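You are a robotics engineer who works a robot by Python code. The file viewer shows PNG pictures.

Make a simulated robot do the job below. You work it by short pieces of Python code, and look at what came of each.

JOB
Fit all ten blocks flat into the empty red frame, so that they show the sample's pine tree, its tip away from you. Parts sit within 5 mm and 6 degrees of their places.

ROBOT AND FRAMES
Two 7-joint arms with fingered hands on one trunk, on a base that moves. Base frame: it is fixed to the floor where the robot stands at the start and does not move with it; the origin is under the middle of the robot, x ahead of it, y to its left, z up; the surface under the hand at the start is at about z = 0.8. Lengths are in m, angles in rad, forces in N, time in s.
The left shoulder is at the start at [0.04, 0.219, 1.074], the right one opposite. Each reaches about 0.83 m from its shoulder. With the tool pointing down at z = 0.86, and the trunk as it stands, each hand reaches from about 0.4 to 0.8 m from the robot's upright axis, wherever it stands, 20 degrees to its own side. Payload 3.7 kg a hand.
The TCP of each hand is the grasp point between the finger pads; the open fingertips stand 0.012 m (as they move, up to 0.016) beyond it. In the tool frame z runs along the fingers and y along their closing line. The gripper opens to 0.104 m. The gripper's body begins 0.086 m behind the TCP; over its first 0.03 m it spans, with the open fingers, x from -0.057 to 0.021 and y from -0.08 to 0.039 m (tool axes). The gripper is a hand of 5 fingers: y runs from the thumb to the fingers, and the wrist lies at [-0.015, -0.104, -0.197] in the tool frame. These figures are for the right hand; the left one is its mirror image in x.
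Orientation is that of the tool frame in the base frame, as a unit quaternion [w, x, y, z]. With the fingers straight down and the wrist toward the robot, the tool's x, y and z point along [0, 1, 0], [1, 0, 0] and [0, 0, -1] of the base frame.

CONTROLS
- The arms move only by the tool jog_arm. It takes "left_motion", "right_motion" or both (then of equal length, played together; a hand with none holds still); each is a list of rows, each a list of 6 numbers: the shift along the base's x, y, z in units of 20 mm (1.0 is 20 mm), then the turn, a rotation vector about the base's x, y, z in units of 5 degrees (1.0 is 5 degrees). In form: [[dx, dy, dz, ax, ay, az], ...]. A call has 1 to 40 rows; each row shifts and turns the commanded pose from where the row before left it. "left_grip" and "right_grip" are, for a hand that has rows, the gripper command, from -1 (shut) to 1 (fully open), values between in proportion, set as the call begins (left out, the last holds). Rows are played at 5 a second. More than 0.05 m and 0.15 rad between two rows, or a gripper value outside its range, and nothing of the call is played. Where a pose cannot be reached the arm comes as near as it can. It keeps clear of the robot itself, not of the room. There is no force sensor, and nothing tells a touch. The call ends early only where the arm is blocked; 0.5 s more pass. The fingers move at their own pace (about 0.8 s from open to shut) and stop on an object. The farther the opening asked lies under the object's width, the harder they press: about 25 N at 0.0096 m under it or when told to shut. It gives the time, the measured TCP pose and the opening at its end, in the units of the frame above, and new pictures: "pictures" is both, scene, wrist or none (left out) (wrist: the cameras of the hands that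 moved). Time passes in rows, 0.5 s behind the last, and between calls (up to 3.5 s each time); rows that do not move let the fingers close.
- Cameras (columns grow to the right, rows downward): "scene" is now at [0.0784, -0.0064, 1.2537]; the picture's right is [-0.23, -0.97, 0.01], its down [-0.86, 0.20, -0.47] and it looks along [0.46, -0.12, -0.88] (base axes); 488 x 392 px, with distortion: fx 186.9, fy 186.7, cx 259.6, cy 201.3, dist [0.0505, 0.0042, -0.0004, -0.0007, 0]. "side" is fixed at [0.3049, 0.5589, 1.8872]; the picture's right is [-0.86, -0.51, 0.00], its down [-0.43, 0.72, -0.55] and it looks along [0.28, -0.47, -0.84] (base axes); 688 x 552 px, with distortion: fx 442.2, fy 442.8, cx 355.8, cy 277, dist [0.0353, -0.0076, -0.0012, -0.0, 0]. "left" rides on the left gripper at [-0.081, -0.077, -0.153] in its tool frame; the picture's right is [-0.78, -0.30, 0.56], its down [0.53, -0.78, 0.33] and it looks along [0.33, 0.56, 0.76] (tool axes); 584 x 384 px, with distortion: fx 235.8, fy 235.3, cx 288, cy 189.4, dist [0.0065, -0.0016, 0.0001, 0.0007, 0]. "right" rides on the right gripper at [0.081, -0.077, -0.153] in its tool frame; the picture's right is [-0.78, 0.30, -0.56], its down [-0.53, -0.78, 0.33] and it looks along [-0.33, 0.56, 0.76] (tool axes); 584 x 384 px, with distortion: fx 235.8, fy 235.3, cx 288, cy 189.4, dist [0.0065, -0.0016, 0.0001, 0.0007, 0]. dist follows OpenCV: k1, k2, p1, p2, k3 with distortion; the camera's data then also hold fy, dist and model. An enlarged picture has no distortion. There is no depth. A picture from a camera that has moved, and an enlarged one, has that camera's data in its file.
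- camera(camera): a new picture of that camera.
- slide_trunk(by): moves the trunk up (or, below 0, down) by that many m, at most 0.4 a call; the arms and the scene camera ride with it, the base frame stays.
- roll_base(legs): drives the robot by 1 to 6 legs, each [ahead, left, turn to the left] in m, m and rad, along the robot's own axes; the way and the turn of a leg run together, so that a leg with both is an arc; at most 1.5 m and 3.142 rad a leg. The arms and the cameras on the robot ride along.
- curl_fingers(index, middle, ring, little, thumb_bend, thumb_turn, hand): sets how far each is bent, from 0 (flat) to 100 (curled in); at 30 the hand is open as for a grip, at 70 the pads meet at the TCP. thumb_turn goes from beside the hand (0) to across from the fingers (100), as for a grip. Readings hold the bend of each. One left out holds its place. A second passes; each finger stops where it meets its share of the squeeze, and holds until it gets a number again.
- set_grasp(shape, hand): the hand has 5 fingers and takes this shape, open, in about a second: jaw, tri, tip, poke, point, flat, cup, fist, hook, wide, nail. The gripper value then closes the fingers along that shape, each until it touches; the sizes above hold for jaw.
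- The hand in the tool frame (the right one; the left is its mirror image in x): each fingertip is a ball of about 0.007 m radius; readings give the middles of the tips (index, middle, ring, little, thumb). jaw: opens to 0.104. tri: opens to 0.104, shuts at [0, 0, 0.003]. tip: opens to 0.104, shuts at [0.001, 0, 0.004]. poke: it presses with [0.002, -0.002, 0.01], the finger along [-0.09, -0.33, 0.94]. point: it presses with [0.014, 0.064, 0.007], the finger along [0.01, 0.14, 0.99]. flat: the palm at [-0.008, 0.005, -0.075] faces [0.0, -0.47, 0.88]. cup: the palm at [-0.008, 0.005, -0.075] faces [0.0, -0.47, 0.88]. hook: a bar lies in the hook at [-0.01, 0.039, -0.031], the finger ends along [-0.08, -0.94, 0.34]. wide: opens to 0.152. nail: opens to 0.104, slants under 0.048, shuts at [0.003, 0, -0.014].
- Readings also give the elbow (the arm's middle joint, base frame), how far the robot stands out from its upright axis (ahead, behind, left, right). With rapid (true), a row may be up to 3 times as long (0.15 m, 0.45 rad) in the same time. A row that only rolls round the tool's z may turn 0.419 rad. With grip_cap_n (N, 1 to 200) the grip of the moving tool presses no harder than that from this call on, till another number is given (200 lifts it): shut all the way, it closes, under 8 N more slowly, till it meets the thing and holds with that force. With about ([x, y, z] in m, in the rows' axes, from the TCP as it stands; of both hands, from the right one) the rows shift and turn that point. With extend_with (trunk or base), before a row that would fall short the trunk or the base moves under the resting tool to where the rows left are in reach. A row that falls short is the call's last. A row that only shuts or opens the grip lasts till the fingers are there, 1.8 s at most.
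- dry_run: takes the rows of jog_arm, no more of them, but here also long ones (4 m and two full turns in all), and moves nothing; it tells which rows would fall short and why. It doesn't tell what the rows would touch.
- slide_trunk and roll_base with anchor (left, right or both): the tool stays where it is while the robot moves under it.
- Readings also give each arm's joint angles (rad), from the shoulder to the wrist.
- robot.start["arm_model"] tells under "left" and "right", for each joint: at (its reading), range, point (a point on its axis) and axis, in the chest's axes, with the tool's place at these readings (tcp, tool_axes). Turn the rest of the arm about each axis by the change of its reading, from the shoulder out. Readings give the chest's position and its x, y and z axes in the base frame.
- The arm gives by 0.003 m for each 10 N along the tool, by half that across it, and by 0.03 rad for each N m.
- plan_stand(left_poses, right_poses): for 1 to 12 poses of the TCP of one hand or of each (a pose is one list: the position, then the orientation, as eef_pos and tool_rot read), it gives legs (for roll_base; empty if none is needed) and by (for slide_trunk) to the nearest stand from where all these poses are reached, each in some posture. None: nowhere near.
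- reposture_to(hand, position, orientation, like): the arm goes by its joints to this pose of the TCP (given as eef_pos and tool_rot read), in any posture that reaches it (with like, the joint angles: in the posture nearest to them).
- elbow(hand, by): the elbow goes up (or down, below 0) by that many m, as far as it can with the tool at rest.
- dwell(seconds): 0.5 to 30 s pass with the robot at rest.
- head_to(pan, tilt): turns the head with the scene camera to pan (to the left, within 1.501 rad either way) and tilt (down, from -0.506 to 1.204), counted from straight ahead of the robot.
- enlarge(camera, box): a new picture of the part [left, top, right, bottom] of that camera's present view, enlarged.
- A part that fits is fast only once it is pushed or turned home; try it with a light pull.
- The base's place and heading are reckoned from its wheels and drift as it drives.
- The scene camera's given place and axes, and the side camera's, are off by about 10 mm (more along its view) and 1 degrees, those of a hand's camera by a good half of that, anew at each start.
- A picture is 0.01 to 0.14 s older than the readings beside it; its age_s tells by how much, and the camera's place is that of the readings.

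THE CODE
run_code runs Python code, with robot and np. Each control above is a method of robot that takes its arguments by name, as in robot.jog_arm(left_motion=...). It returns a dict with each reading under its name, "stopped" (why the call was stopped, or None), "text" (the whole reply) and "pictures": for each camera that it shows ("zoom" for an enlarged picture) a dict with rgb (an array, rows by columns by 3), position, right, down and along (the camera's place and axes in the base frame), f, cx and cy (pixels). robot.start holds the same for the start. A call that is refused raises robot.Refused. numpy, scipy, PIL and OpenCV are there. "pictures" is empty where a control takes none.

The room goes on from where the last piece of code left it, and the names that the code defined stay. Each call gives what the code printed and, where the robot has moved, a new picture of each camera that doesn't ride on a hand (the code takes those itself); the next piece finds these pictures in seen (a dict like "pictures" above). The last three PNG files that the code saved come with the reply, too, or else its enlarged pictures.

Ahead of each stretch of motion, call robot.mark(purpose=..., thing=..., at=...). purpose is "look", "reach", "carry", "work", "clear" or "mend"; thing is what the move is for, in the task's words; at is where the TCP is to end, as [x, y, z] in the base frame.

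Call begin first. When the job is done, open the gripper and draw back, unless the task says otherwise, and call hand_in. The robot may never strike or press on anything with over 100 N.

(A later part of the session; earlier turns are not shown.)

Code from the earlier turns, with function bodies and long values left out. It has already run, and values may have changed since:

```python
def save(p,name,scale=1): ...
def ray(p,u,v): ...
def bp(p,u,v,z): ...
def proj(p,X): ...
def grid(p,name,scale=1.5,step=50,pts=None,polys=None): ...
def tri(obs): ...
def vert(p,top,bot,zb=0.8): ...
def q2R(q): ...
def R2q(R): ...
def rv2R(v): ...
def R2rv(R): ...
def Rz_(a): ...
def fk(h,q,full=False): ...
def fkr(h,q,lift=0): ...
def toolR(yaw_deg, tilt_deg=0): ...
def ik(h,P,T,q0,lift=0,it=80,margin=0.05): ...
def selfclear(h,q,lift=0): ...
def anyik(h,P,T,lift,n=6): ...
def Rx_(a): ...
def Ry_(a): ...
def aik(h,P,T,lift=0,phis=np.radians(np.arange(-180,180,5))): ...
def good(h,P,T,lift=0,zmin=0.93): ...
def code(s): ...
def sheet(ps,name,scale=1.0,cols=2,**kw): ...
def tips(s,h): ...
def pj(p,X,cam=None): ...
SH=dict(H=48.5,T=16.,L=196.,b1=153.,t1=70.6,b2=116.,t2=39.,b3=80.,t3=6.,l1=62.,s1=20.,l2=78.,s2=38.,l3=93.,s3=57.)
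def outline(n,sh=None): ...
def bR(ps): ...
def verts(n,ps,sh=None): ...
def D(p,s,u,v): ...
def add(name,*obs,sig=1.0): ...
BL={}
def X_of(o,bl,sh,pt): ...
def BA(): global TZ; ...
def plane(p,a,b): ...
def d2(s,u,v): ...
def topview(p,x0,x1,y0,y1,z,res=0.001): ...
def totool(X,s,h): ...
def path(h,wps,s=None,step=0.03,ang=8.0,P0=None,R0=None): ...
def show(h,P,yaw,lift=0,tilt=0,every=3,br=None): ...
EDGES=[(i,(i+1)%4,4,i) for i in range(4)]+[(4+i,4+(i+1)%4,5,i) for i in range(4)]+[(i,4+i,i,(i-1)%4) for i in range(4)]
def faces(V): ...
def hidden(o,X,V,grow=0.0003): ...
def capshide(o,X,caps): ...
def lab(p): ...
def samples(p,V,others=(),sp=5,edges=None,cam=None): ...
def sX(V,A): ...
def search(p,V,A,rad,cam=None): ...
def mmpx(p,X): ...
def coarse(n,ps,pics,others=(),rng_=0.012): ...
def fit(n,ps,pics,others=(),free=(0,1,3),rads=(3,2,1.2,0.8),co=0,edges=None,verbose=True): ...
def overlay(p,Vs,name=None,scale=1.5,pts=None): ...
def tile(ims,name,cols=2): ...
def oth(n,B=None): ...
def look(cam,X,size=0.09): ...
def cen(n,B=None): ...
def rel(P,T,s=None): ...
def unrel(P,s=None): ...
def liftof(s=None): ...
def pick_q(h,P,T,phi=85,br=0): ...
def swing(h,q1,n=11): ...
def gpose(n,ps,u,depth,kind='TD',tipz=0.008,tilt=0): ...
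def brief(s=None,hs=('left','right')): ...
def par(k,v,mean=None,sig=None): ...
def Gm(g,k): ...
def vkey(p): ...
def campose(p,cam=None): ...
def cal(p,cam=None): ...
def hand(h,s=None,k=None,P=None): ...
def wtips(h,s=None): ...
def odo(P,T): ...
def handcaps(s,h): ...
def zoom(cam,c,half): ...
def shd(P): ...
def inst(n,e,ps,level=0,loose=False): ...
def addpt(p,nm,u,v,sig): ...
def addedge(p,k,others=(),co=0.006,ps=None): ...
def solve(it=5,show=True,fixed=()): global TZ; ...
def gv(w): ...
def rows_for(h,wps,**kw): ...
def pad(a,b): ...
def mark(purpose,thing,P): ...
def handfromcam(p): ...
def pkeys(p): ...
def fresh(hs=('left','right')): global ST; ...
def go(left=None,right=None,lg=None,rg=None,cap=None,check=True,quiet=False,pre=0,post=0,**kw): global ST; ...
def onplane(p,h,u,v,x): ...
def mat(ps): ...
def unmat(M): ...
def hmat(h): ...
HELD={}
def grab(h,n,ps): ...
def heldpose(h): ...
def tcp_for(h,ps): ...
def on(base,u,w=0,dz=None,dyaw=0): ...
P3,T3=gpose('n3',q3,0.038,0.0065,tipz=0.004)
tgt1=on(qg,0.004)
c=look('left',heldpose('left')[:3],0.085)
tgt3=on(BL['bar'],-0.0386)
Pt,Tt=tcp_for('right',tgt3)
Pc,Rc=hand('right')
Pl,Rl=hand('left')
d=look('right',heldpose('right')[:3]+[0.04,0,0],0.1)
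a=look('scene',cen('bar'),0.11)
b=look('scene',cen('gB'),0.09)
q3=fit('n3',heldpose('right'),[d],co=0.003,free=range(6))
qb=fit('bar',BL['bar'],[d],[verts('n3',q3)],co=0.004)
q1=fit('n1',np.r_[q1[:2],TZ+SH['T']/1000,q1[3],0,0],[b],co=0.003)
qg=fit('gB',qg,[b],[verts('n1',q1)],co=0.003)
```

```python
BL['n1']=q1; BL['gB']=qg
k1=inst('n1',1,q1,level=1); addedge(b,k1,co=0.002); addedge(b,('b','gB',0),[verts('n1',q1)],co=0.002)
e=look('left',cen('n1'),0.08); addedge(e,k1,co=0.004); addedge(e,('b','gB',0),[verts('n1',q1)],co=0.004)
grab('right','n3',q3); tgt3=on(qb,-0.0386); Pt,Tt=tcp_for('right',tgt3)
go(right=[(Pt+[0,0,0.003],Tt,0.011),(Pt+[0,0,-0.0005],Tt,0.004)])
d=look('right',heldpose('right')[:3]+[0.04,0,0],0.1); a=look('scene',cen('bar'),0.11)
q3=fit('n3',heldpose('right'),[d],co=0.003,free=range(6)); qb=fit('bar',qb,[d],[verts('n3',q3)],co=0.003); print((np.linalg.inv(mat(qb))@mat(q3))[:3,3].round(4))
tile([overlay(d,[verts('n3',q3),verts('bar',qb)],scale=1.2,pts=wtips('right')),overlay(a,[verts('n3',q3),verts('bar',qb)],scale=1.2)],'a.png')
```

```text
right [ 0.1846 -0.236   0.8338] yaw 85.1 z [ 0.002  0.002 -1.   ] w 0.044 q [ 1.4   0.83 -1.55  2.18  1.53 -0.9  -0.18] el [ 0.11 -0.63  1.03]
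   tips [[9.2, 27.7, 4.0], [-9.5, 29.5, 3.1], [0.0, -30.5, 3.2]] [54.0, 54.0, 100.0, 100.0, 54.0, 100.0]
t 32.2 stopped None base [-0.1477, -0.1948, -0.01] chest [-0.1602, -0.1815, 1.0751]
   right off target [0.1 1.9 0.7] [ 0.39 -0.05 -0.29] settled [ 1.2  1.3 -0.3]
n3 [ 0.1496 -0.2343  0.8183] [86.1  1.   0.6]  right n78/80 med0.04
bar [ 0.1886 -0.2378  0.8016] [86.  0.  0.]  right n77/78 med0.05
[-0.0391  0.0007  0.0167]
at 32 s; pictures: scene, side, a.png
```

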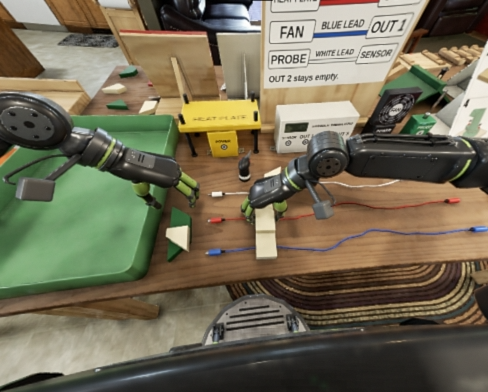

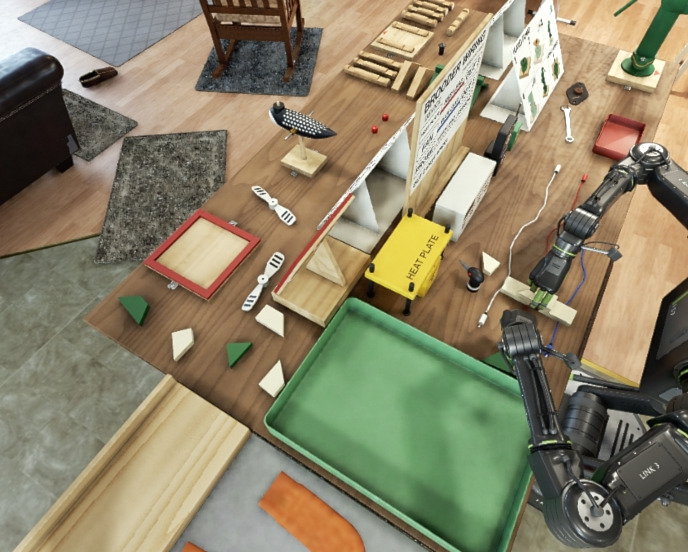

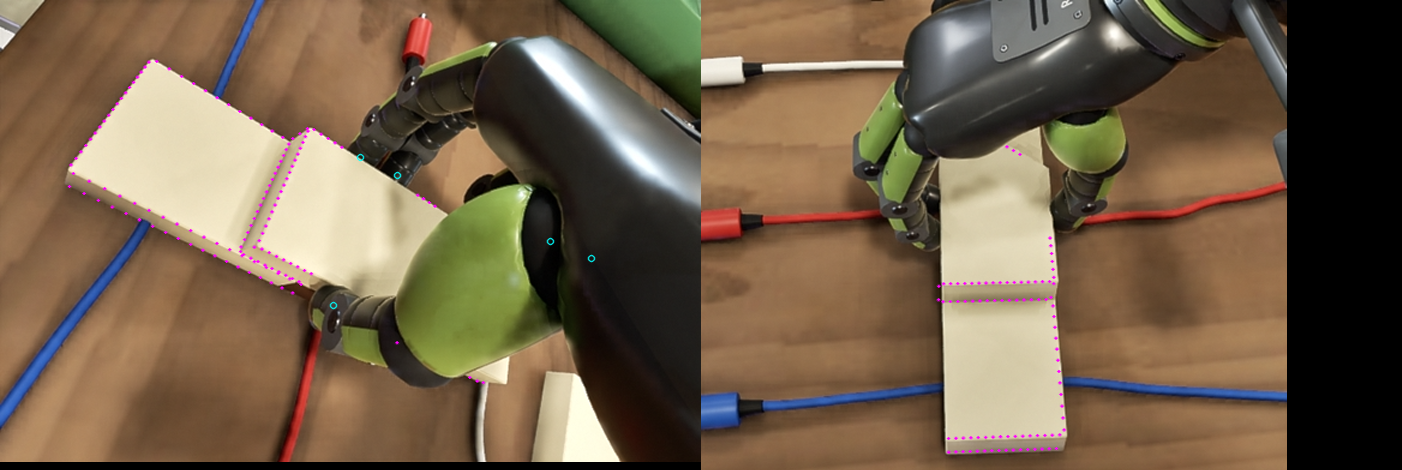

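```python
Pb,Tb=gpose('bar',qb,0.0,0.0072,tipz=0.0037); Pc,Rc=hand('right'); print(Pb)
mark('reach','long bar block',Pb)
go(right=[(Pc,Rc),(Pc,Rc),(Pb,Tb,0.007)],rg=gv(0.060))
d=look('right',Pb+[0,0,0],0.1)
q3=fit('n3',np.r_[q3[:2],TZ+SH['T']/1000,q3[3],0,0],[d],co=0.003); qb=fit('bar',qb,[d],[verts('n3',q3)],co=0.003); print((np.linalg.inv(mat(qb))@mat(q3))[:3,3].round(4))
print('tips in bar frame',((wtips('right')[[0,1,4]]-qb[:3])@bR(qb)*1000).round(1).tolist())
overlay(d,[verts('n3',q3),verts('bar',qb)],'a.png',scale=1.5,pts=wtips('right'))
tb=(wtips('right')[[0,1,4]]-qb[:3])@bR(qb)
assert tb[:,2].max()<0.0125 and abs(tb[2,0])<0.006
go(right=[],rg=-1,cap=16)
d=look('right',Pb+[0,0,0],0.1); a=look('scene',cen('bar'),0.11)
q3=fit('n3',q3,[d],co=0.003); qb=fit('bar',qb,[d],[verts('n3',q3)],co=0.003); print((np.linalg.inv(mat(qb))@mat(q3))[:3,3].round(4))
tile([overlay(d,[verts('n3',q3),verts('bar',qb)],scale=1.2,pts=wtips('right')),overlay(a,[verts('n3',q3),verts('bar',qb)],scale=1.2)],'b.png')
```

```text
[ 0.18857398 -0.23781529  0.8150386 ]
right [ 0.1873 -0.2391  0.8135] yaw 86.1 z [-0.004 -0.002 -1.   ] w 0.0602 q [ 1.35  0.82 -1.57  2.14  1.52 -0.88 -0.23] el [ 0.11 -0.63  1.02]
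   tips [[9.5, 37.4, 4.4], [-9.0, 37.2, 3.4], [-0.2, -38.1, 2.9]] [47.0, 47.0, 95.0, 96.0, 47.0, 100.0]
t 34.3 stopped None base [-0.1477, -0.1948, -0.01] chest [-0.1598, -0.1815, 1.0751]
   right off target [-0.2 -1.9 -1.2] [-0.14  0.23  0.22] settled [ 1.1 -2.6  1.1]
n3 [ 0.1494 -0.2367  0.8185] [85.8  0.   0. ]  right n99/100 med0.13
bar [ 0.1881 -0.2399  0.8016] [86.  0.  0.]  right n76/77 med0.06
[-0.0389  0.0005  0.0169]
tips in bar frame [[-9.4, 37.6, 7.8], [9.1, 37.4, 8.7], [0.5, -37.9, 9.5]]
right [ 0.187  -0.2391  0.8133] yaw 86.1 z [-0.004 -0.002 -1.   ] w 0.0442 q [ 1.35  0.82 -1.57  2.14  1.52 -0.88 -0.23] el [ 0.11 -0.63  1.02]
   tips [[8.8, 28.5, 4.4], [-9.4, 28.2, 2.9], [0.0, -30.1, 3.0]] [54.0, 54.0, 98.0, 99.0, 53.0, 100.0]
t 35.8 stopped None base [-0.1477, -0.1948, -0.01] chest [-0.1599, -0.1814, 1.0751]
n3 [ 0.1495 -0.2368  0.8185] [85.7  0.   0. ]  right n91/93 med0.16
bar [ 0.1882 -0.2401  0.8016] [85.8  0.   0. ]  right n75/76 med0.06
[-0.0389  0.0004  0.0169]
at 36 s; pictures: scene, side, a.png, b.png
```

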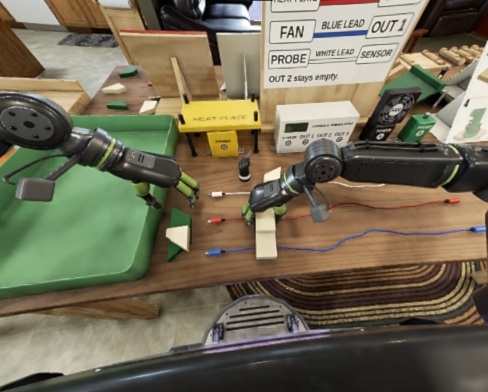

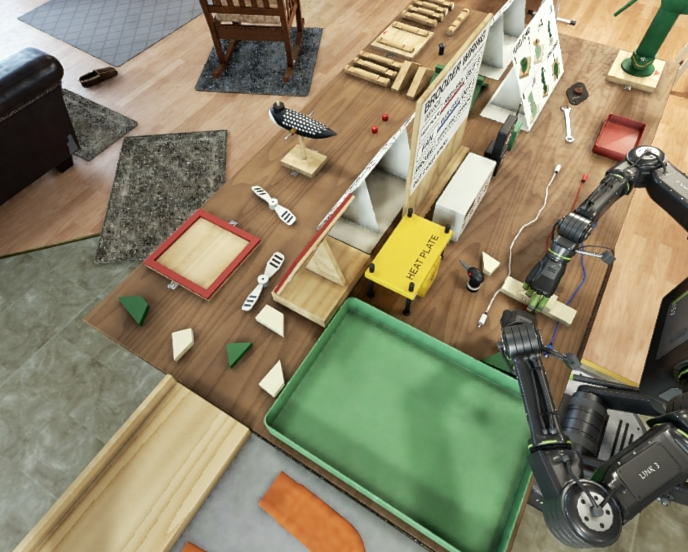

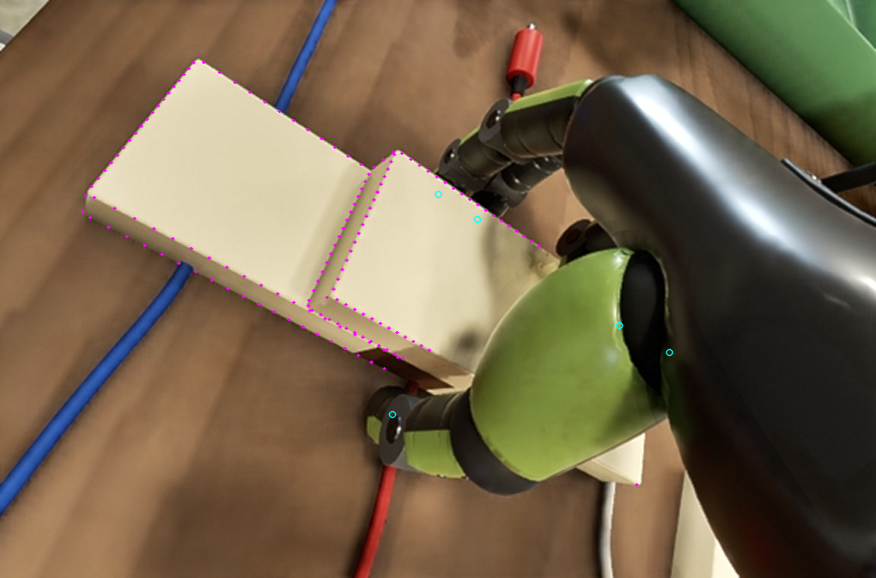

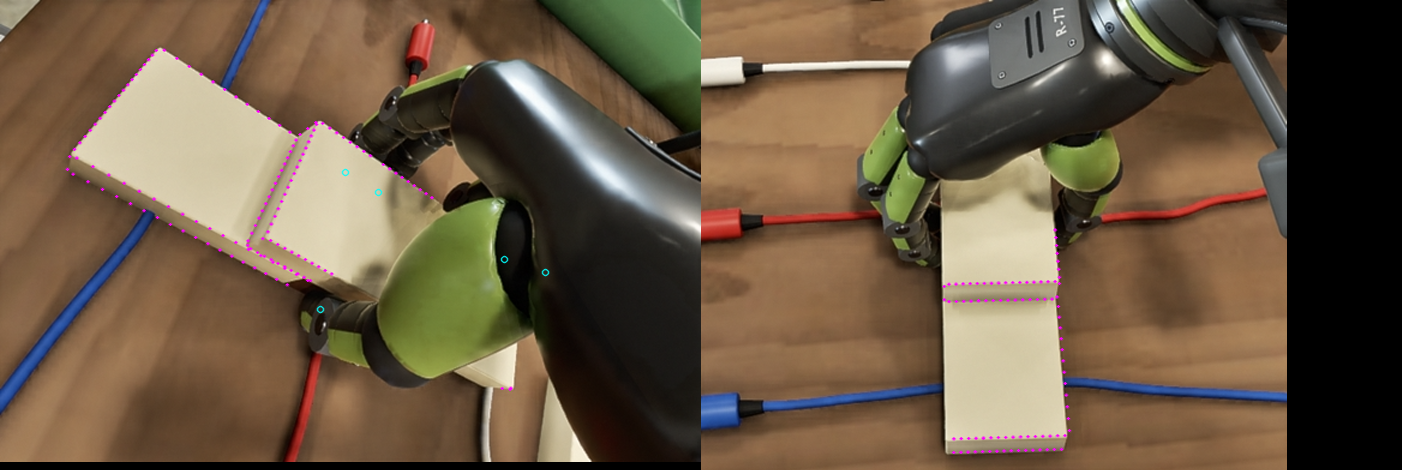

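```python
grab('right','bar',qb); REL3=np.linalg.inv(mat(qb))@mat(q3)
Pc,Rc=hand('right'); Ph=np.array([0.23,-0.465,0.93])
mark('carry','long bar block with the large cream block',Ph)
go(right=[(Pc+[0,0,0.008],Rc,0.008),(Pc+[0,-0.004,0.035],Rc,0.014)])
def checkload(h,tops,size=0.1,name='a.png',extra=True):
    n=HELD[h][0]; ps=heldpose(h); d=look(h,ps[:3],size); tp={k:unmat(mat(ps)@M) for k,M in tops.items()}
    q=fit(n,ps,[d],[verts(k,v) for k,v in tp.items()],co=0.003,free=range(6)); print('  in-hand change',((q-ps)[:3]*1000).round(1),np.degrees((q-ps)[3:]).round(1))
    Vs=[verts(n,q)]
    for k,v in tp.items():
        try:
            t=fit(k,unmat(mat(q)@tops[k]),[d],[verts(j,w) for j,w in tp.items() if j!=k],co=0.002,free=range(6),verbose=False); print('  ',k,'on it',((np.linalg.inv(mat(q))@mat(t))[:3,3]*1000).round(1)); Vs.append(verts(k,t))
        except Exception as e: Vs.append(verts(k,v))
    ims=[overlay(d,Vs,scale=1.2)]
    if extra: ims.append(overlay(look('scene',ps[:3],size*1.4),[],scale=1.2))
    tile(ims,name); return q
q=checkload('right',{'n3':REL3})
```

```text
right [ 0.1854 -0.2423  0.8476] yaw 86.0 z [-0.004 -0.002 -1.   ] w 0.0435 q [ 1.42  0.84 -1.53  2.17  1.6  -0.93 -0.22] el [ 0.11 -0.64  1.05]
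   tips [[9.1, 28.3, 3.7], [-9.4, 28.2, 2.9], [0.0, -30.1, 3.0]] [54.0, 54.0, 100.0, 100.0, 55.0, 100.0]
t 36.9 stopped None base [-0.1477, -0.1948, -0.01] chest [-0.1606, -0.1812, 1.0765]
   right off target [-1.6  0.8 -0.7] [-0.02  0.03 -0.1 ] settled [ 1.2  0.  -0.7]
bar [ 0.1867 -0.2436  0.8358] [85.9 -0.1  0. ]  right n75/76 med0.04
  in-hand change [ 0.1 -0.3 -0.1] [ 0.2 -0.   0. ]
   n3 on it [-39.2   0.6  17.1]
at 37 s; pictures: scene, side, a.png
```

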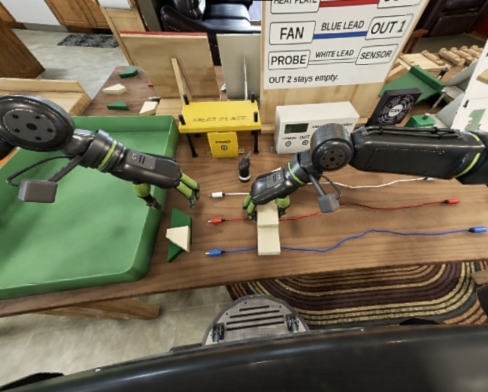

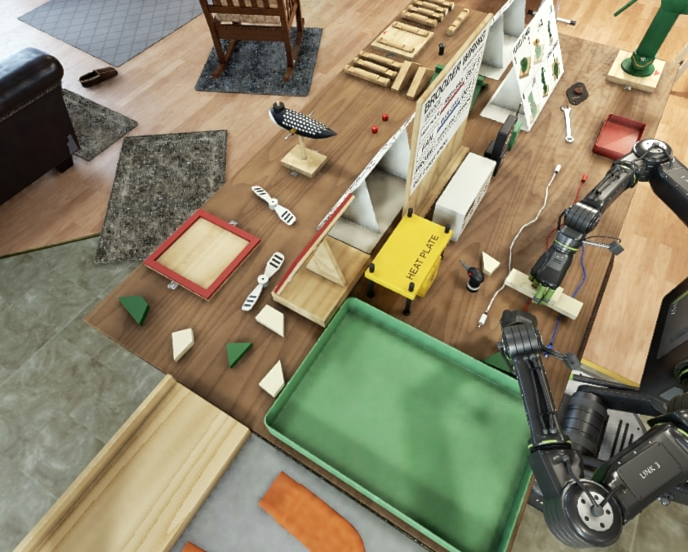

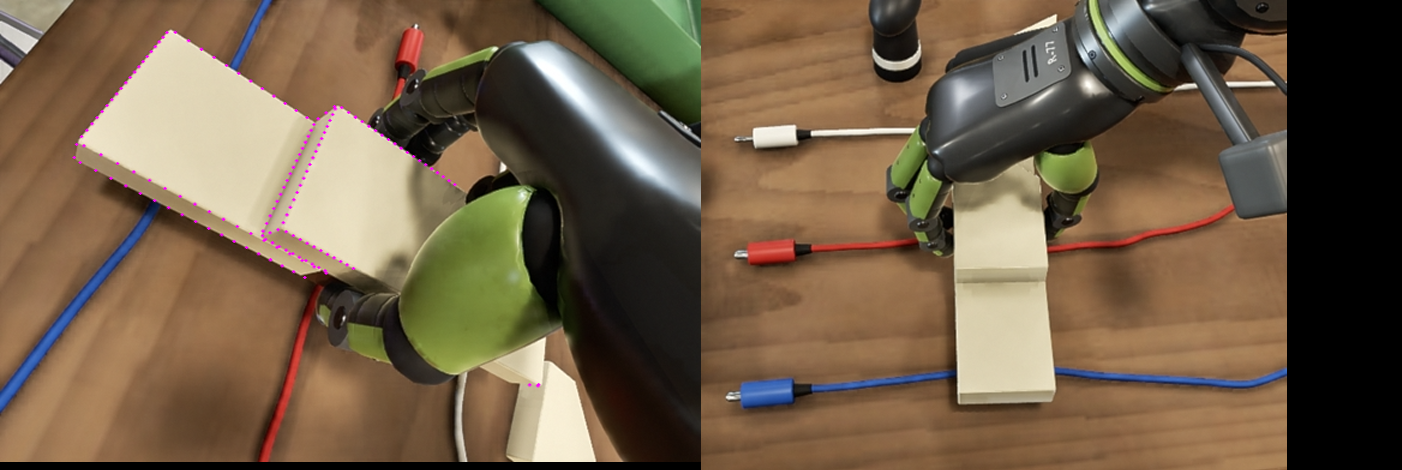

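```python
P2,T2=gpose('n2',BL['n2'],-0.014,0.007,tipz=0.0037); print(P2)
Pc,Rc=hand('right')
mark('reach','second small cream block',P2)
go(right=[(Pc+[0.005,-0.03,0.025],toolR(82),0.02),(Ph,toolR(40),0.027)],
   left=[([0.225,-0.06,0.922],toolR(-90),0.021),([0.30,-0.23,0.925],toolR(-100),0.032),(P2+[-0.005,-0.006,0.09],T2,0.03),(P2+[0,-0.002,0.045],T2,0.018)])
c=look('left',cen('n2'),0.075); a=look('scene',cen('n2')+[0,0.03,0.03],0.08)
q2=fit('n2',BL['n2'],[c],co=0.005); print(((q2-BL['n2'])[:2]*1000).round(1))
tile([overlay(c,[verts('n2',q2)],scale=1.3,pts=wtips('left')),overlay(a,[verts('n2',BL['n2'])],scale=1.3,pts=wtips('left'))],'b.png')
q=checkload('right',{'n3':REL3})
```

```text
[ 0.34124339 -0.28145157  0.81520993]
left [ 0.3399 -0.2842  0.8584] yaw -103.2 z [-0.001  0.002 -1.   ] w 0.0587 q [ 1.55  0.1  -1.62  1.07  2.09 -1.12 -0.96] el [0.2  0.04 1.07]
   tips [[-9.2, 35.9, 4.4], [8.7, 37.1, 4.3], [-1.1, -38.5, 3.2]] [47.0, 47.0, 95.0, 96.0, 47.0, 100.0]
right [ 0.23   -0.4645  0.9289] yaw 40.0 z [-0.003 -0.003 -1.   ] w 0.0435 q [ 1.57  1.48 -1.39  2.18  1.67 -1.08  0.02] el [-0.06 -0.73  1.08]
   tips [[9.1, 28.3, 3.7], [-9.4, 28.2, 2.9], [0.0, -30.1, 3.0]] [54.0, 54.0, 100.0, 100.0, 55.0, 100.0]
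t 40.2 stopped None base [-0.1477, -0.1948, -0.01] chest [-0.1599, -0.1833, 1.0728]
   left off target [-0.2 -1.1 -1.4] [0.13 0.07 0.15] settled [-0.2 -1.6  0.3]
   right off target [ 1.5 -0.1 -0.7] [-0.16  0.19  0.11] settled [ 0.5 -0.3  0.1]
n2 [ 0.3284 -0.2787  0.8016] [-103.2   -0.     0. ]  left n93/94 med0.06
[ 0.7 -0.5]
bar [ 0.2313 -0.4657  0.9167] [40.   0.2 -0.1]  right n76/76 med0.04
  in-hand change [ 0.  -0.3 -0.4] [0.3 0.3 0.1]
   n3 on it [-38.6   0.5  17.3]
at 40 s; pictures: scene, side, b.png, a.png
```

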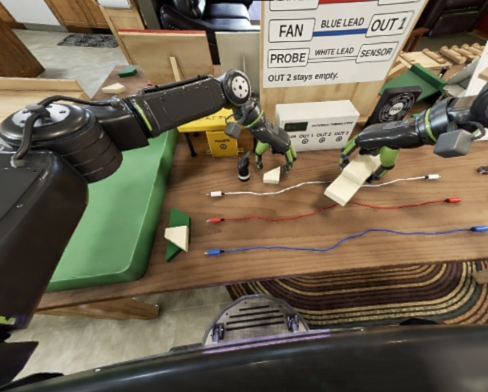

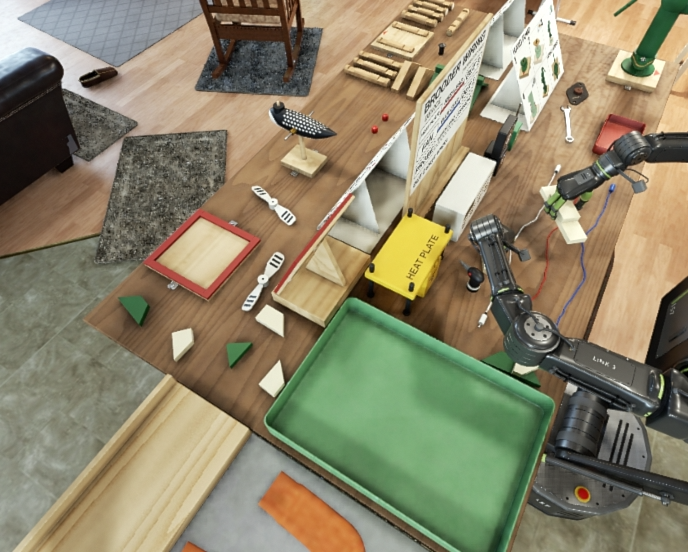

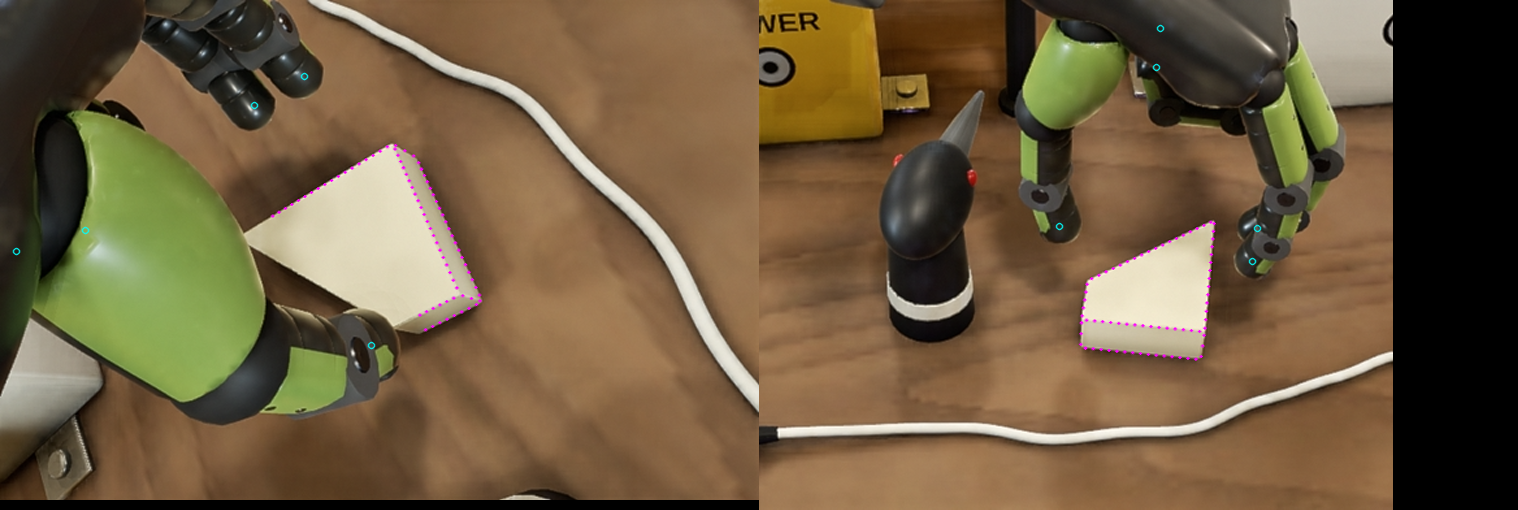

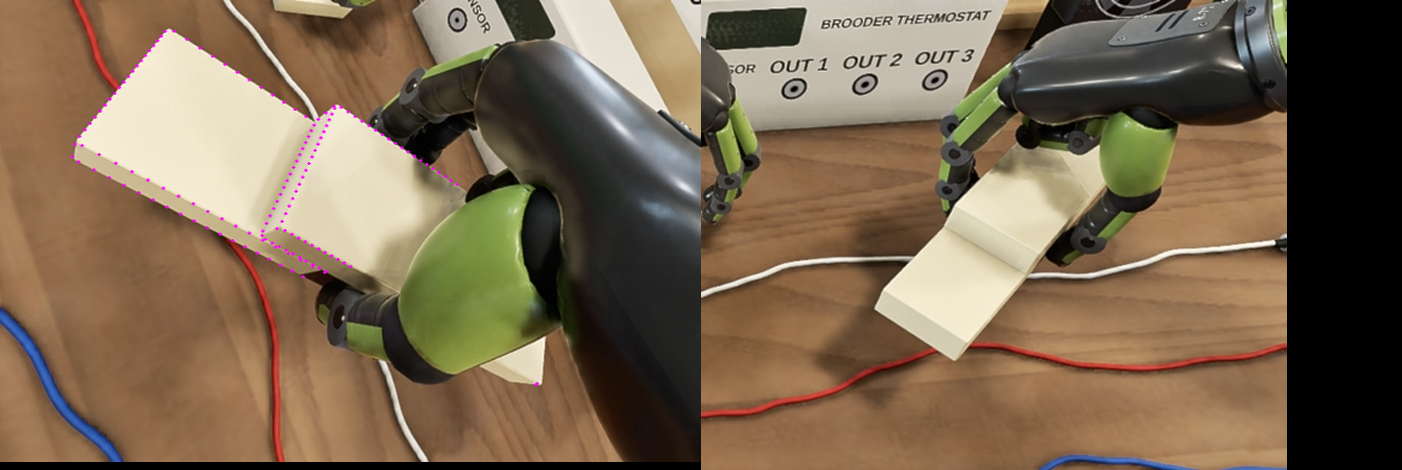

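```python
def tipsin(h,ps): return (wtips(h)[[0,1,4]]-ps[:3])@bR(ps)
def pick(h,n,ps,u,depth,kind='TD',others=(),cap=10,size=0.06,tilt=0,name='a.png',step=0.012):
    P,T=gpose(n,ps,u,depth,kind,tipz=0.0037,tilt=tilt); Pc,_=hand(h)
    go(**{h:[(P+[0,0,0.005],T,step),(P,T,0.005)]})
    c=look(h,verts(n,ps).mean(0),size); q=fit(n,ps,[c],others,co=0.004); tb=tipsin(h,q); print('tips',(tb*1000).round(1).tolist())
    overlay(c,[verts(n,q)]+list(others),name,scale=1.3,pts=wtips(h))
    V=verts(n,q); A=samples(c,V,others); t,nn,w=search(c,V,A,3)
    assert (w>0.3).mean()>0.7 and np.linalg.norm((q-ps)[:2])<0.004, 'block not where expected'
    assert tb[:,2].max()<SH['T']/1000-0.0018 and abs(tb[2,0]-u)<0.004, 'hand off'
    go(**{h:[],h[0]+'g':-1},cap=cap)
    c=look(h,verts(n,ps).mean(0),size); q=fit(n,q,[c],others,co=0.004); grab(h,n,q); print('tips',(tipsin(h,q)*1000).round(1).tolist())
    overlay(c,[verts(n,q)]+list(others),name,scale=1.3,pts=wtips(h)); return q
q2=pick('left','n2',q2,-0.014,0.0065)
```

```text
left [ 0.3408 -0.2795  0.8172] yaw -103.6 z [-0.001  0.003 -1.   ] w 0.0587 q [ 1.48  0.1  -1.64  1.05  2.07 -1.07 -1.01] el [0.21 0.04 1.04]
   tips [[-9.2, 35.9, 4.4], [8.7, 37.1, 4.3], [-1.1, -38.5, 3.2]] [47.0, 47.0, 95.0, 96.0, 47.0, 100.0]
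t 41.7 stopped None base [-0.1477, -0.1948, -0.01] chest [-0.1596, -0.184, 1.0756]
   left off target [-0.1  2.   1.8] [ 0.16  0.07 -0.35] settled [ 0.5  0.1 -0.1]
n2 [ 0.3283 -0.2786  0.8016] [-103.1   -0.     0. ]  left n96/97 med0.04
tips [[-4.1, 34.0, 11.5], [-22.0, 35.3, 11.6], [-12.8, -40.3, 12.9]]
left [ 0.3408 -0.2795  0.8174] yaw -103.6 z [-0.001  0.003 -1.   ] w 0.0427 q [ 1.48  0.1  -1.64  1.05  2.07 -1.07 -1.01] el [0.21 0.04 1.04]
   tips [[-9.0, 28.4, 3.7], [8.3, 28.2, 4.1], [-0.7, -31.2, 2.6]] [53.0, 54.0, 99.0, 100.0, 53.0, 100.0]
t 43.2 stopped None base [-0.1477, -0.1948, -0.01] chest [-0.1596, -0.184, 1.0756]
n2 [ 0.3295 -0.2754  0.8016] [-104.3   -0.     0. ]  left n69/69 med0.13
tips [[-4.5, 29.9, 12.4], [-21.8, 29.4, 12.0], [-12.1, -29.8, 13.7]]
at 43 s; pictures: scene, side, a.png
```

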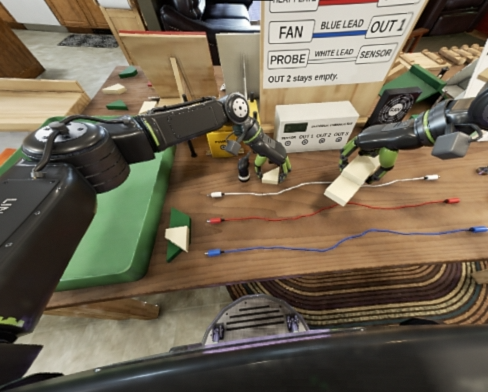

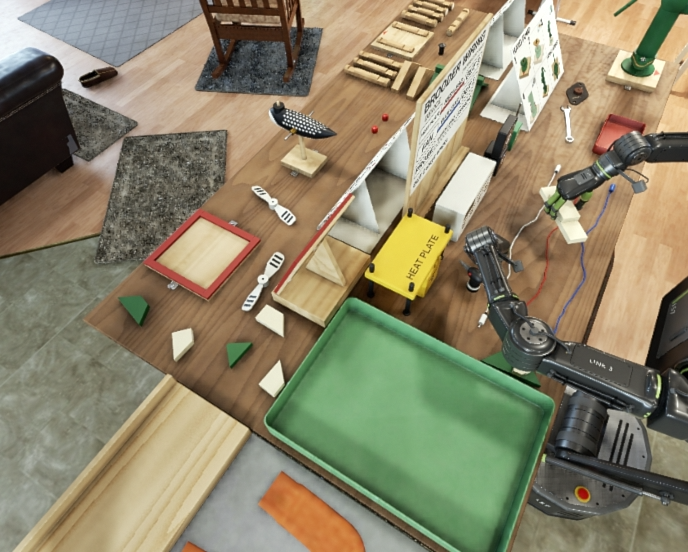

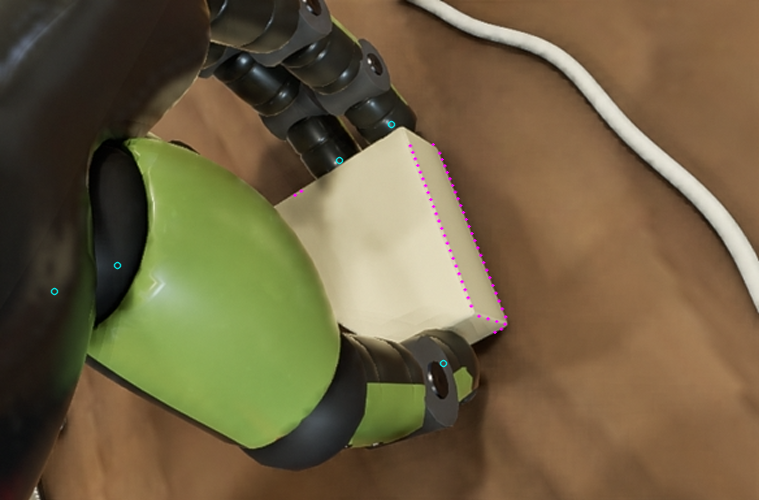

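```python
def capshide(o,X,caps):
    hid=np.zeros(len(X),bool); d=X-o; Ln=np.linalg.norm(d,axis=1); u=d/Ln[:,None]
    for a,b,r in caps:
        c=np.linspace(a,b,max(2,int(np.linalg.norm(b-a)/r*3)+1))-o; t=np.clip(u@c.T,0,Ln[:,None]-0.009)
        hid|=(((c**2).sum(1)[None]-2*t*(u@c.T)+t*t)<r*r).any(1)
    return hid
def _hc(s,h):
    m=np.array([-1,1,1]) if h=='left' else np.ones(3); ft=np.array(s[h+'_fingertips'])*m; C_=[]; A=np.array
    for i,(kn,pip,dip) in enumerate([([0.012,0.030,-0.078],[0.011,0.039,-0.038],[0.010,0.036,-0.012]),([-0.008,0.030,-0.082],[-0.009,0.049,-0.038],[-0.009,0.042,-0.012])]):
        e=ft[i][1]-0.029; pip=A(pip)+[0,0.3*e,0]; dip=A(dip)+[0,0.65*e,0]; C_+=[(ft[i],dip,0.0085),(dip,pip,0.0098),(pip,A(kn),0.0105)]
    e=ft[4][1]+0.031; ip=A([0,-0.040+0.55*e,-0.016]); mcp=A([0,-0.041+0.15*e,-0.046])
    C_+=[(ft[4],ip,0.0098),(ip,mcp,0.0125),(mcp+[0,0.004,-0.012],A([0,-0.029,-0.078]),0.0185),(A([-0.028,0.028,-0.037]),A([-0.028,-0.003,-0.04]),0.012),(A([-0.04,0.025,-0.045]),A([-0.036,-0.005,-0.05]),0.012),(A([-0.028,0.028,-0.037]),A([-0.03,0.025,-0.08]),0.014)]
    for x in (0.003,-0.018,-0.038): C_.append((A([x,0.02,-0.088]),A([x*0.5-0.008,-0.045,-0.125]),0.022))
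    C_.append((A([0.081,-0.085,-0.165]),A([0.0,-0.09,-0.17]),0.025))
    C_.append((A([-0.015,-0.05,-0.13]),A([-0.015,-0.104,-0.197]),0.04))
    R=q2R(s[h+'_tool_rot']);P=A(s[h+'_eef_pos'])
    out=[(P+R@(a*m),P+R@(b*m),r) for a,b,r in C_]
    out.append((P+R@(A([-0.015,-0.104,-0.197])*m),A(s[h+'_elbow']),0.05))
    return out
def samples(p,V,others=(),sp=5,edges=None,cam=None):
    o,_=campose(p,cam); N,Dd=faces(V); vis=(N@o-Dd)/np.linalg.norm(o-V.mean(0)); out=[]
    for k,(i,j,f1,f2) in enumerate(EDGES):
        if edges is not None and k not in edges: continue
        if max(vis[f1],vis[f2])<0.02: continue
        if k>=4 and vis[f2 if k<8 else (f1 if vis[f1]>vis[f2] else f2)]<0.15: continue
        if k<4 and 0<vis[f2]<0.1: continue
        q=pj(p,V[[i,j]],cam); n=int(np.linalg.norm(q[1]-q[0])/sp); Le=np.linalg.norm(V[i]-V[j])
        if n<2 or Le<0.005: continue
        for t in np.linspace(0.002/Le,1-0.002/Le,min(n,40)): out.append((i,j,t))
    if not out: return np.zeros((0,3))
    A=np.array(out); X=sX(V,A); ok=np.ones(len(A),bool)
    for W in others: ok&=~hidden(o,X,W)
    if 'st' in p:
        for h in ('left','right'): ok&=~capshide(o,X,handcaps(p['st'],h)[:(-3 if p['cam']==h else None)])
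    q=pj(p,X,cam);H_,W_=p['rgb'].shape[:2]; ok&=(q[:,0]>6)&(q[:,0]<W_-7)&(q[:,1]>6)&(q[:,1]<H_-7)
    return A[ok]
c=look('left',cen('n2'),0.06); q2=fit('n2',q2,[c],co=0.003); grab('left','n2',q2)
tgt2=on(BL['gB'],-0.006); Pt,Tt=tcp_for('left',tgt2); Pc,Rc=hand('left'); print(Pt)
mark('carry','second small cream block',Pt)
go(left=[(Pc+[-0.001,-0.001,0.012],Rc,0.012),(Pc+[-0.012,-0.003,0.032],Rc,0.024),([0.27,-0.26,0.868],toolR(-99),0.034),([0.23,-0.18,0.872],toolR(-94),0.034),(Pt+[0.014,-0.025,0.036],Tt,0.034),(Pt+[0.004,0,0.022],Tt,0.016)])
c=look('left',heldpose('left')[:3]+[-0.02,0,-0.01],0.085); a=look('scene',heldpose('left')[:3],0.1)
q2=fit('n2',heldpose('left'),[c],co=0.003,free=range(6)); print('in-hand change',((q2-heldpose('left'))[:3]*1000).round(1),np.degrees((q2-heldpose('left'))[3:]).round(1))
q1=fit('n1',BL['n1'],[c],[verts('n2',q2)],co=0.004); qg=fit('gB',BL['gB'],[c],[verts('n1',q1),verts('n2',q2)],co=0.004)
Vs=[verts('n2',q2),verts('n1',q1),verts('gB',qg)]
tile([overlay(c,Vs,scale=1.2,pts=wtips('left')),overlay(a,Vs,scale=1.2,pts=wtips('left'))],'a.png')
```

```text
n2 [ 0.3295 -0.2756  0.8016] [-104.4   -0.     0. ]  left n102/104 med0.14
[ 0.20224802 -0.01824813  0.83469153]
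left [ 0.2074 -0.0169  0.8551] yaw -84.5 z [ 0.004 -0.001 -1.   ] w 0.0421 q [ 1.66  1.14 -1.77  2.11  1.93 -0.92 -0.66] el [0.04 0.31 1.09]
   tips [[-9.0, 28.4, 3.7], [9.8, 29.8, 3.5], [-0.7, -31.2, 2.6]] [53.0, 53.0, 100.0, 100.0, 53.0, 100.0]
t 46.6 stopped None base [-0.1477, -0.1948, -0.01] chest [-0.1624, -0.1818, 1.077]
   left off target [ 1.9  0.8 -1.3] [-0.2  -0.36 -0.07] settled [-0.8 -1.3 -1.9]
n2 [ 0.1947 -0.0169  0.8403] [-84.5  -0.7   0.4]  left n70/71 med0.03
in-hand change [-0.3  0.6  1.2] [ 0.7 -0.9  0.1]
n1 [ 0.1802 -0.0194  0.8185] [-85.5   0.    0. ]  left n132/132 med0.18
gB [ 0.1832 -0.0188  0.8016] [-84.9   0.    0. ]  left n65/86 med0.08
at 47 s; pictures: scene, side, a.png
```

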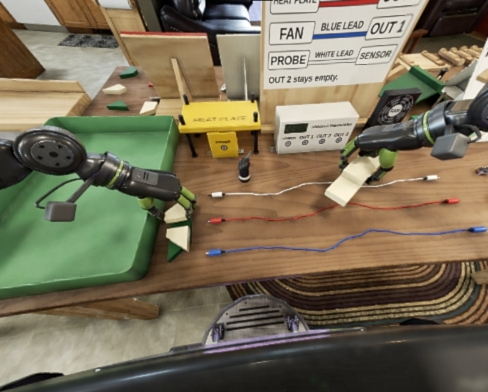

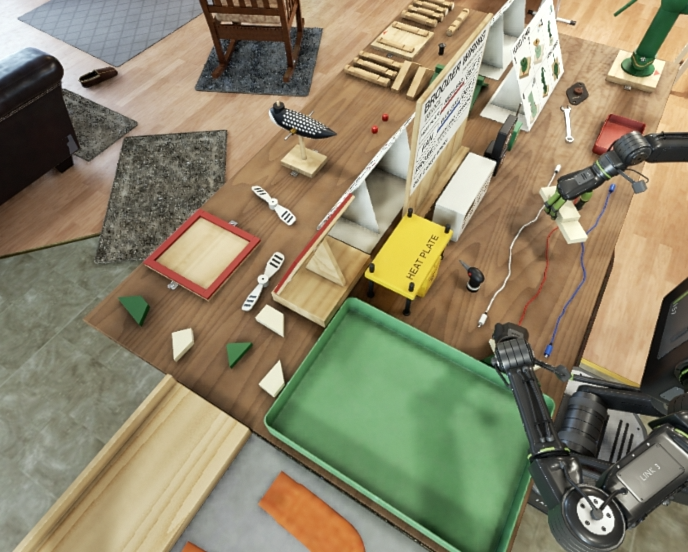

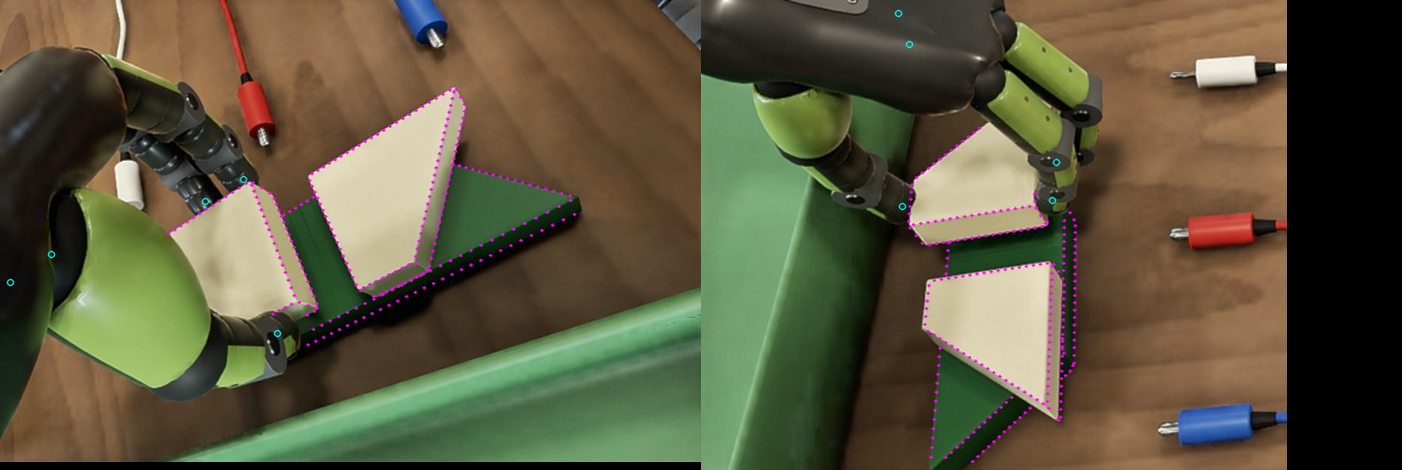

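```python
grab('left','n2',q2); tgt2=on(qg,-0.0055); Pt,Tt=tcp_for('left',tgt2)
go(left=[(Pt+[0,0,0.004],Tt,0.01),(Pt+[0,0,-0.001],Tt,0.005)])
c=look('left',heldpose('left')[:3]+[-0.02,0,-0.01],0.085)
q2=fit('n2',heldpose('left'),[c],co=0.003,free=range(6)); q1=fit('n1',BL['n1'],[c],[verts('n2',q2)],co=0.004); qg=fit('gB',BL['gB'],[c],[verts('n1',q1),verts('n2',q2)],co=0.004)
for q in (q1,q2): print(((np.linalg.inv(mat(qg))@mat(q))[:3,3]*1000).round(1))
overlay(c,[verts('n2',q2),verts('n1',q1),verts('gB',qg)],'a.png',scale=1.3,pts=wtips('left'))
```

```text
left [ 0.2008 -0.0186  0.8354] yaw -84.4 z [-0.    -0.012 -1.   ] w 0.0421 q [ 1.61  1.15 -1.79  2.12  1.89 -0.87 -0.67] el [0.04 0.31 1.08]
   tips [[-9.0, 28.4, 3.7], [9.8, 29.8, 3.5], [-0.7, -31.2, 2.6]] [53.0, 53.0, 100.0, 100.0, 53.0, 100.0]
t 47.5 stopped None base [-0.1477, -0.1948, -0.01] chest [-0.1624, -0.1821, 1.0771]
   left off target [-0.7 -0.4  3.3] [ 0.09 -0.09  0.43] settled [ 0.1 -0.2 -0.1]
n2 [ 0.1881 -0.0186  0.8211] [-84.3  -0.8   0.7]  left n71/72 med0.04
n1 [ 0.1808 -0.0198  0.8185] [-85.6   0.    0. ]  left n140/140 med0.20
gB [ 0.1833 -0.0194  0.8016] [-84.9   0.    0. ]  left n54/71 med0.08
[ 2.5  0.2 16.9]
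[-4.9 -0.3 19.5]
at 47 s; pictures: scene, side, a.png
```

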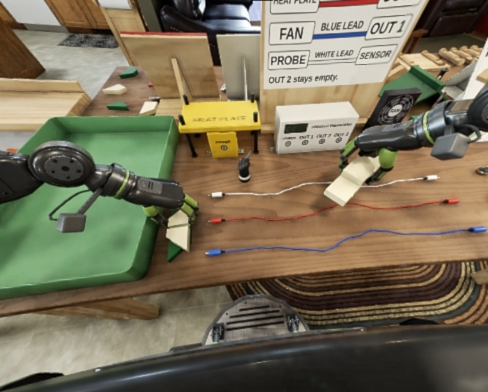

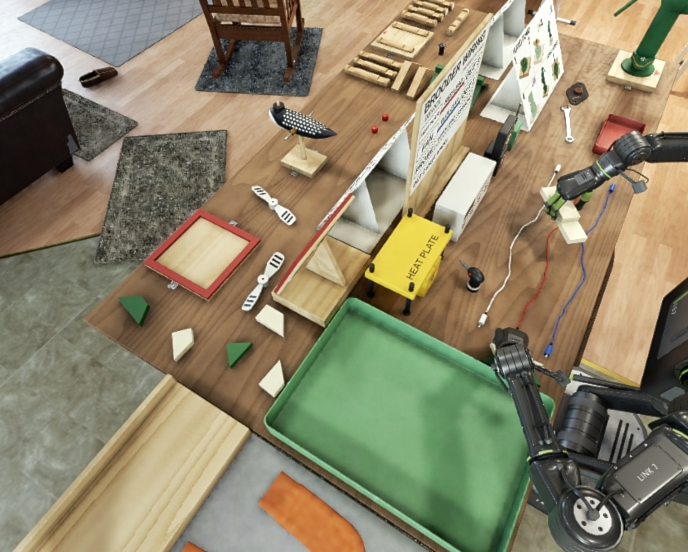

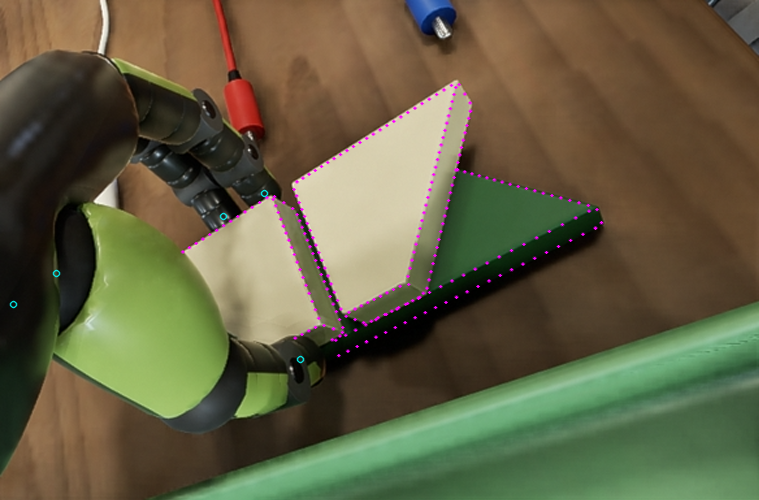

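```python
Pc,Rc=hand('left'); Pg,Tg=gpose('gB',qg,0.0,0.0075,tipz=0.0037); print(Pg)
go(left=[(Pc+[0,0,-0.002],Rc)],quiet=True)
mark('reach','big green block',Pg); Pc,Rc=hand('left')
go(left=[(Pc,Rc),(Pc,Rc),(Pg+[0,0,0.012],Tg,0.01),(Pg,Tg,0.006)],lg=gv(0.058))
c=look('left',Pg,0.085); a=look('scene',Pg,0.1)
lv=TZ+SH['T']/1000
q2=fit('n2',np.r_[q2[:2],lv,q2[3],0,0],[c],[verts('n1',q1)],co=0.003); q1=fit('n1',q1,[c],[verts('n2',q2)],co=0.003); qg=fit('gB',qg,[c],[verts('n1',q1),verts('n2',q2)],co=0.003)
for q in (q1,q2): print(((np.linalg.inv(mat(qg))@mat(q))[:3,3]*1000).round(1))
print('tips',(tipsin('left',qg)*1000).round(1).tolist())
Vs=[verts('n2',q2),verts('n1',q1),verts('gB',qg)]
tile([overlay(c,Vs,scale=1.2,pts=wtips('left')),overlay(a,Vs,scale=1.2,pts=wtips('left'))],'a.png')
```

```text
[ 0.18326262 -0.01936825  0.81470098]
left [ 0.1812 -0.0204  0.8119] yaw -84.9 z [-0.007 -0.006 -1.   ] w 0.0581 q [ 1.56  1.17 -1.82  2.17  1.81 -0.82 -0.64] el [0.03 0.31 1.07]
   tips [[-9.5, 36.1, 3.8], [9.0, 35.5, 4.7], [0.0, -36.5, 2.7]] [48.0, 47.0, 95.0, 96.0, 47.0, 100.0]
t 50.6 stopped None base [-0.1477, -0.1948, -0.01] chest [-0.1624, -0.1821, 1.077]
   left off target [-1.4 -1.6 -2.5] [-0.33  0.4   0.12] settled [ 0.2 -1.3  0.2]
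n2 [ 0.1894 -0.0212  0.8185] [-84.4   0.    0. ]  left n22/22 med0.03
n1 [ 0.1811 -0.0205  0.8185] [-85.5   0.    0. ]  left n140/140 med0.17
gB [ 0.1833 -0.0199  0.8016] [-84.8   0.    0. ]  left n55/67 med0.10
[ 2.2  0.4 16.9]
[-6.   1.8 16.9]
tips [[11.1, 37.0, 7.1], [-7.4, 36.5, 6.1], [1.6, -35.6, 7.8]]
at 51 s; pictures: scene, side, a.png
```

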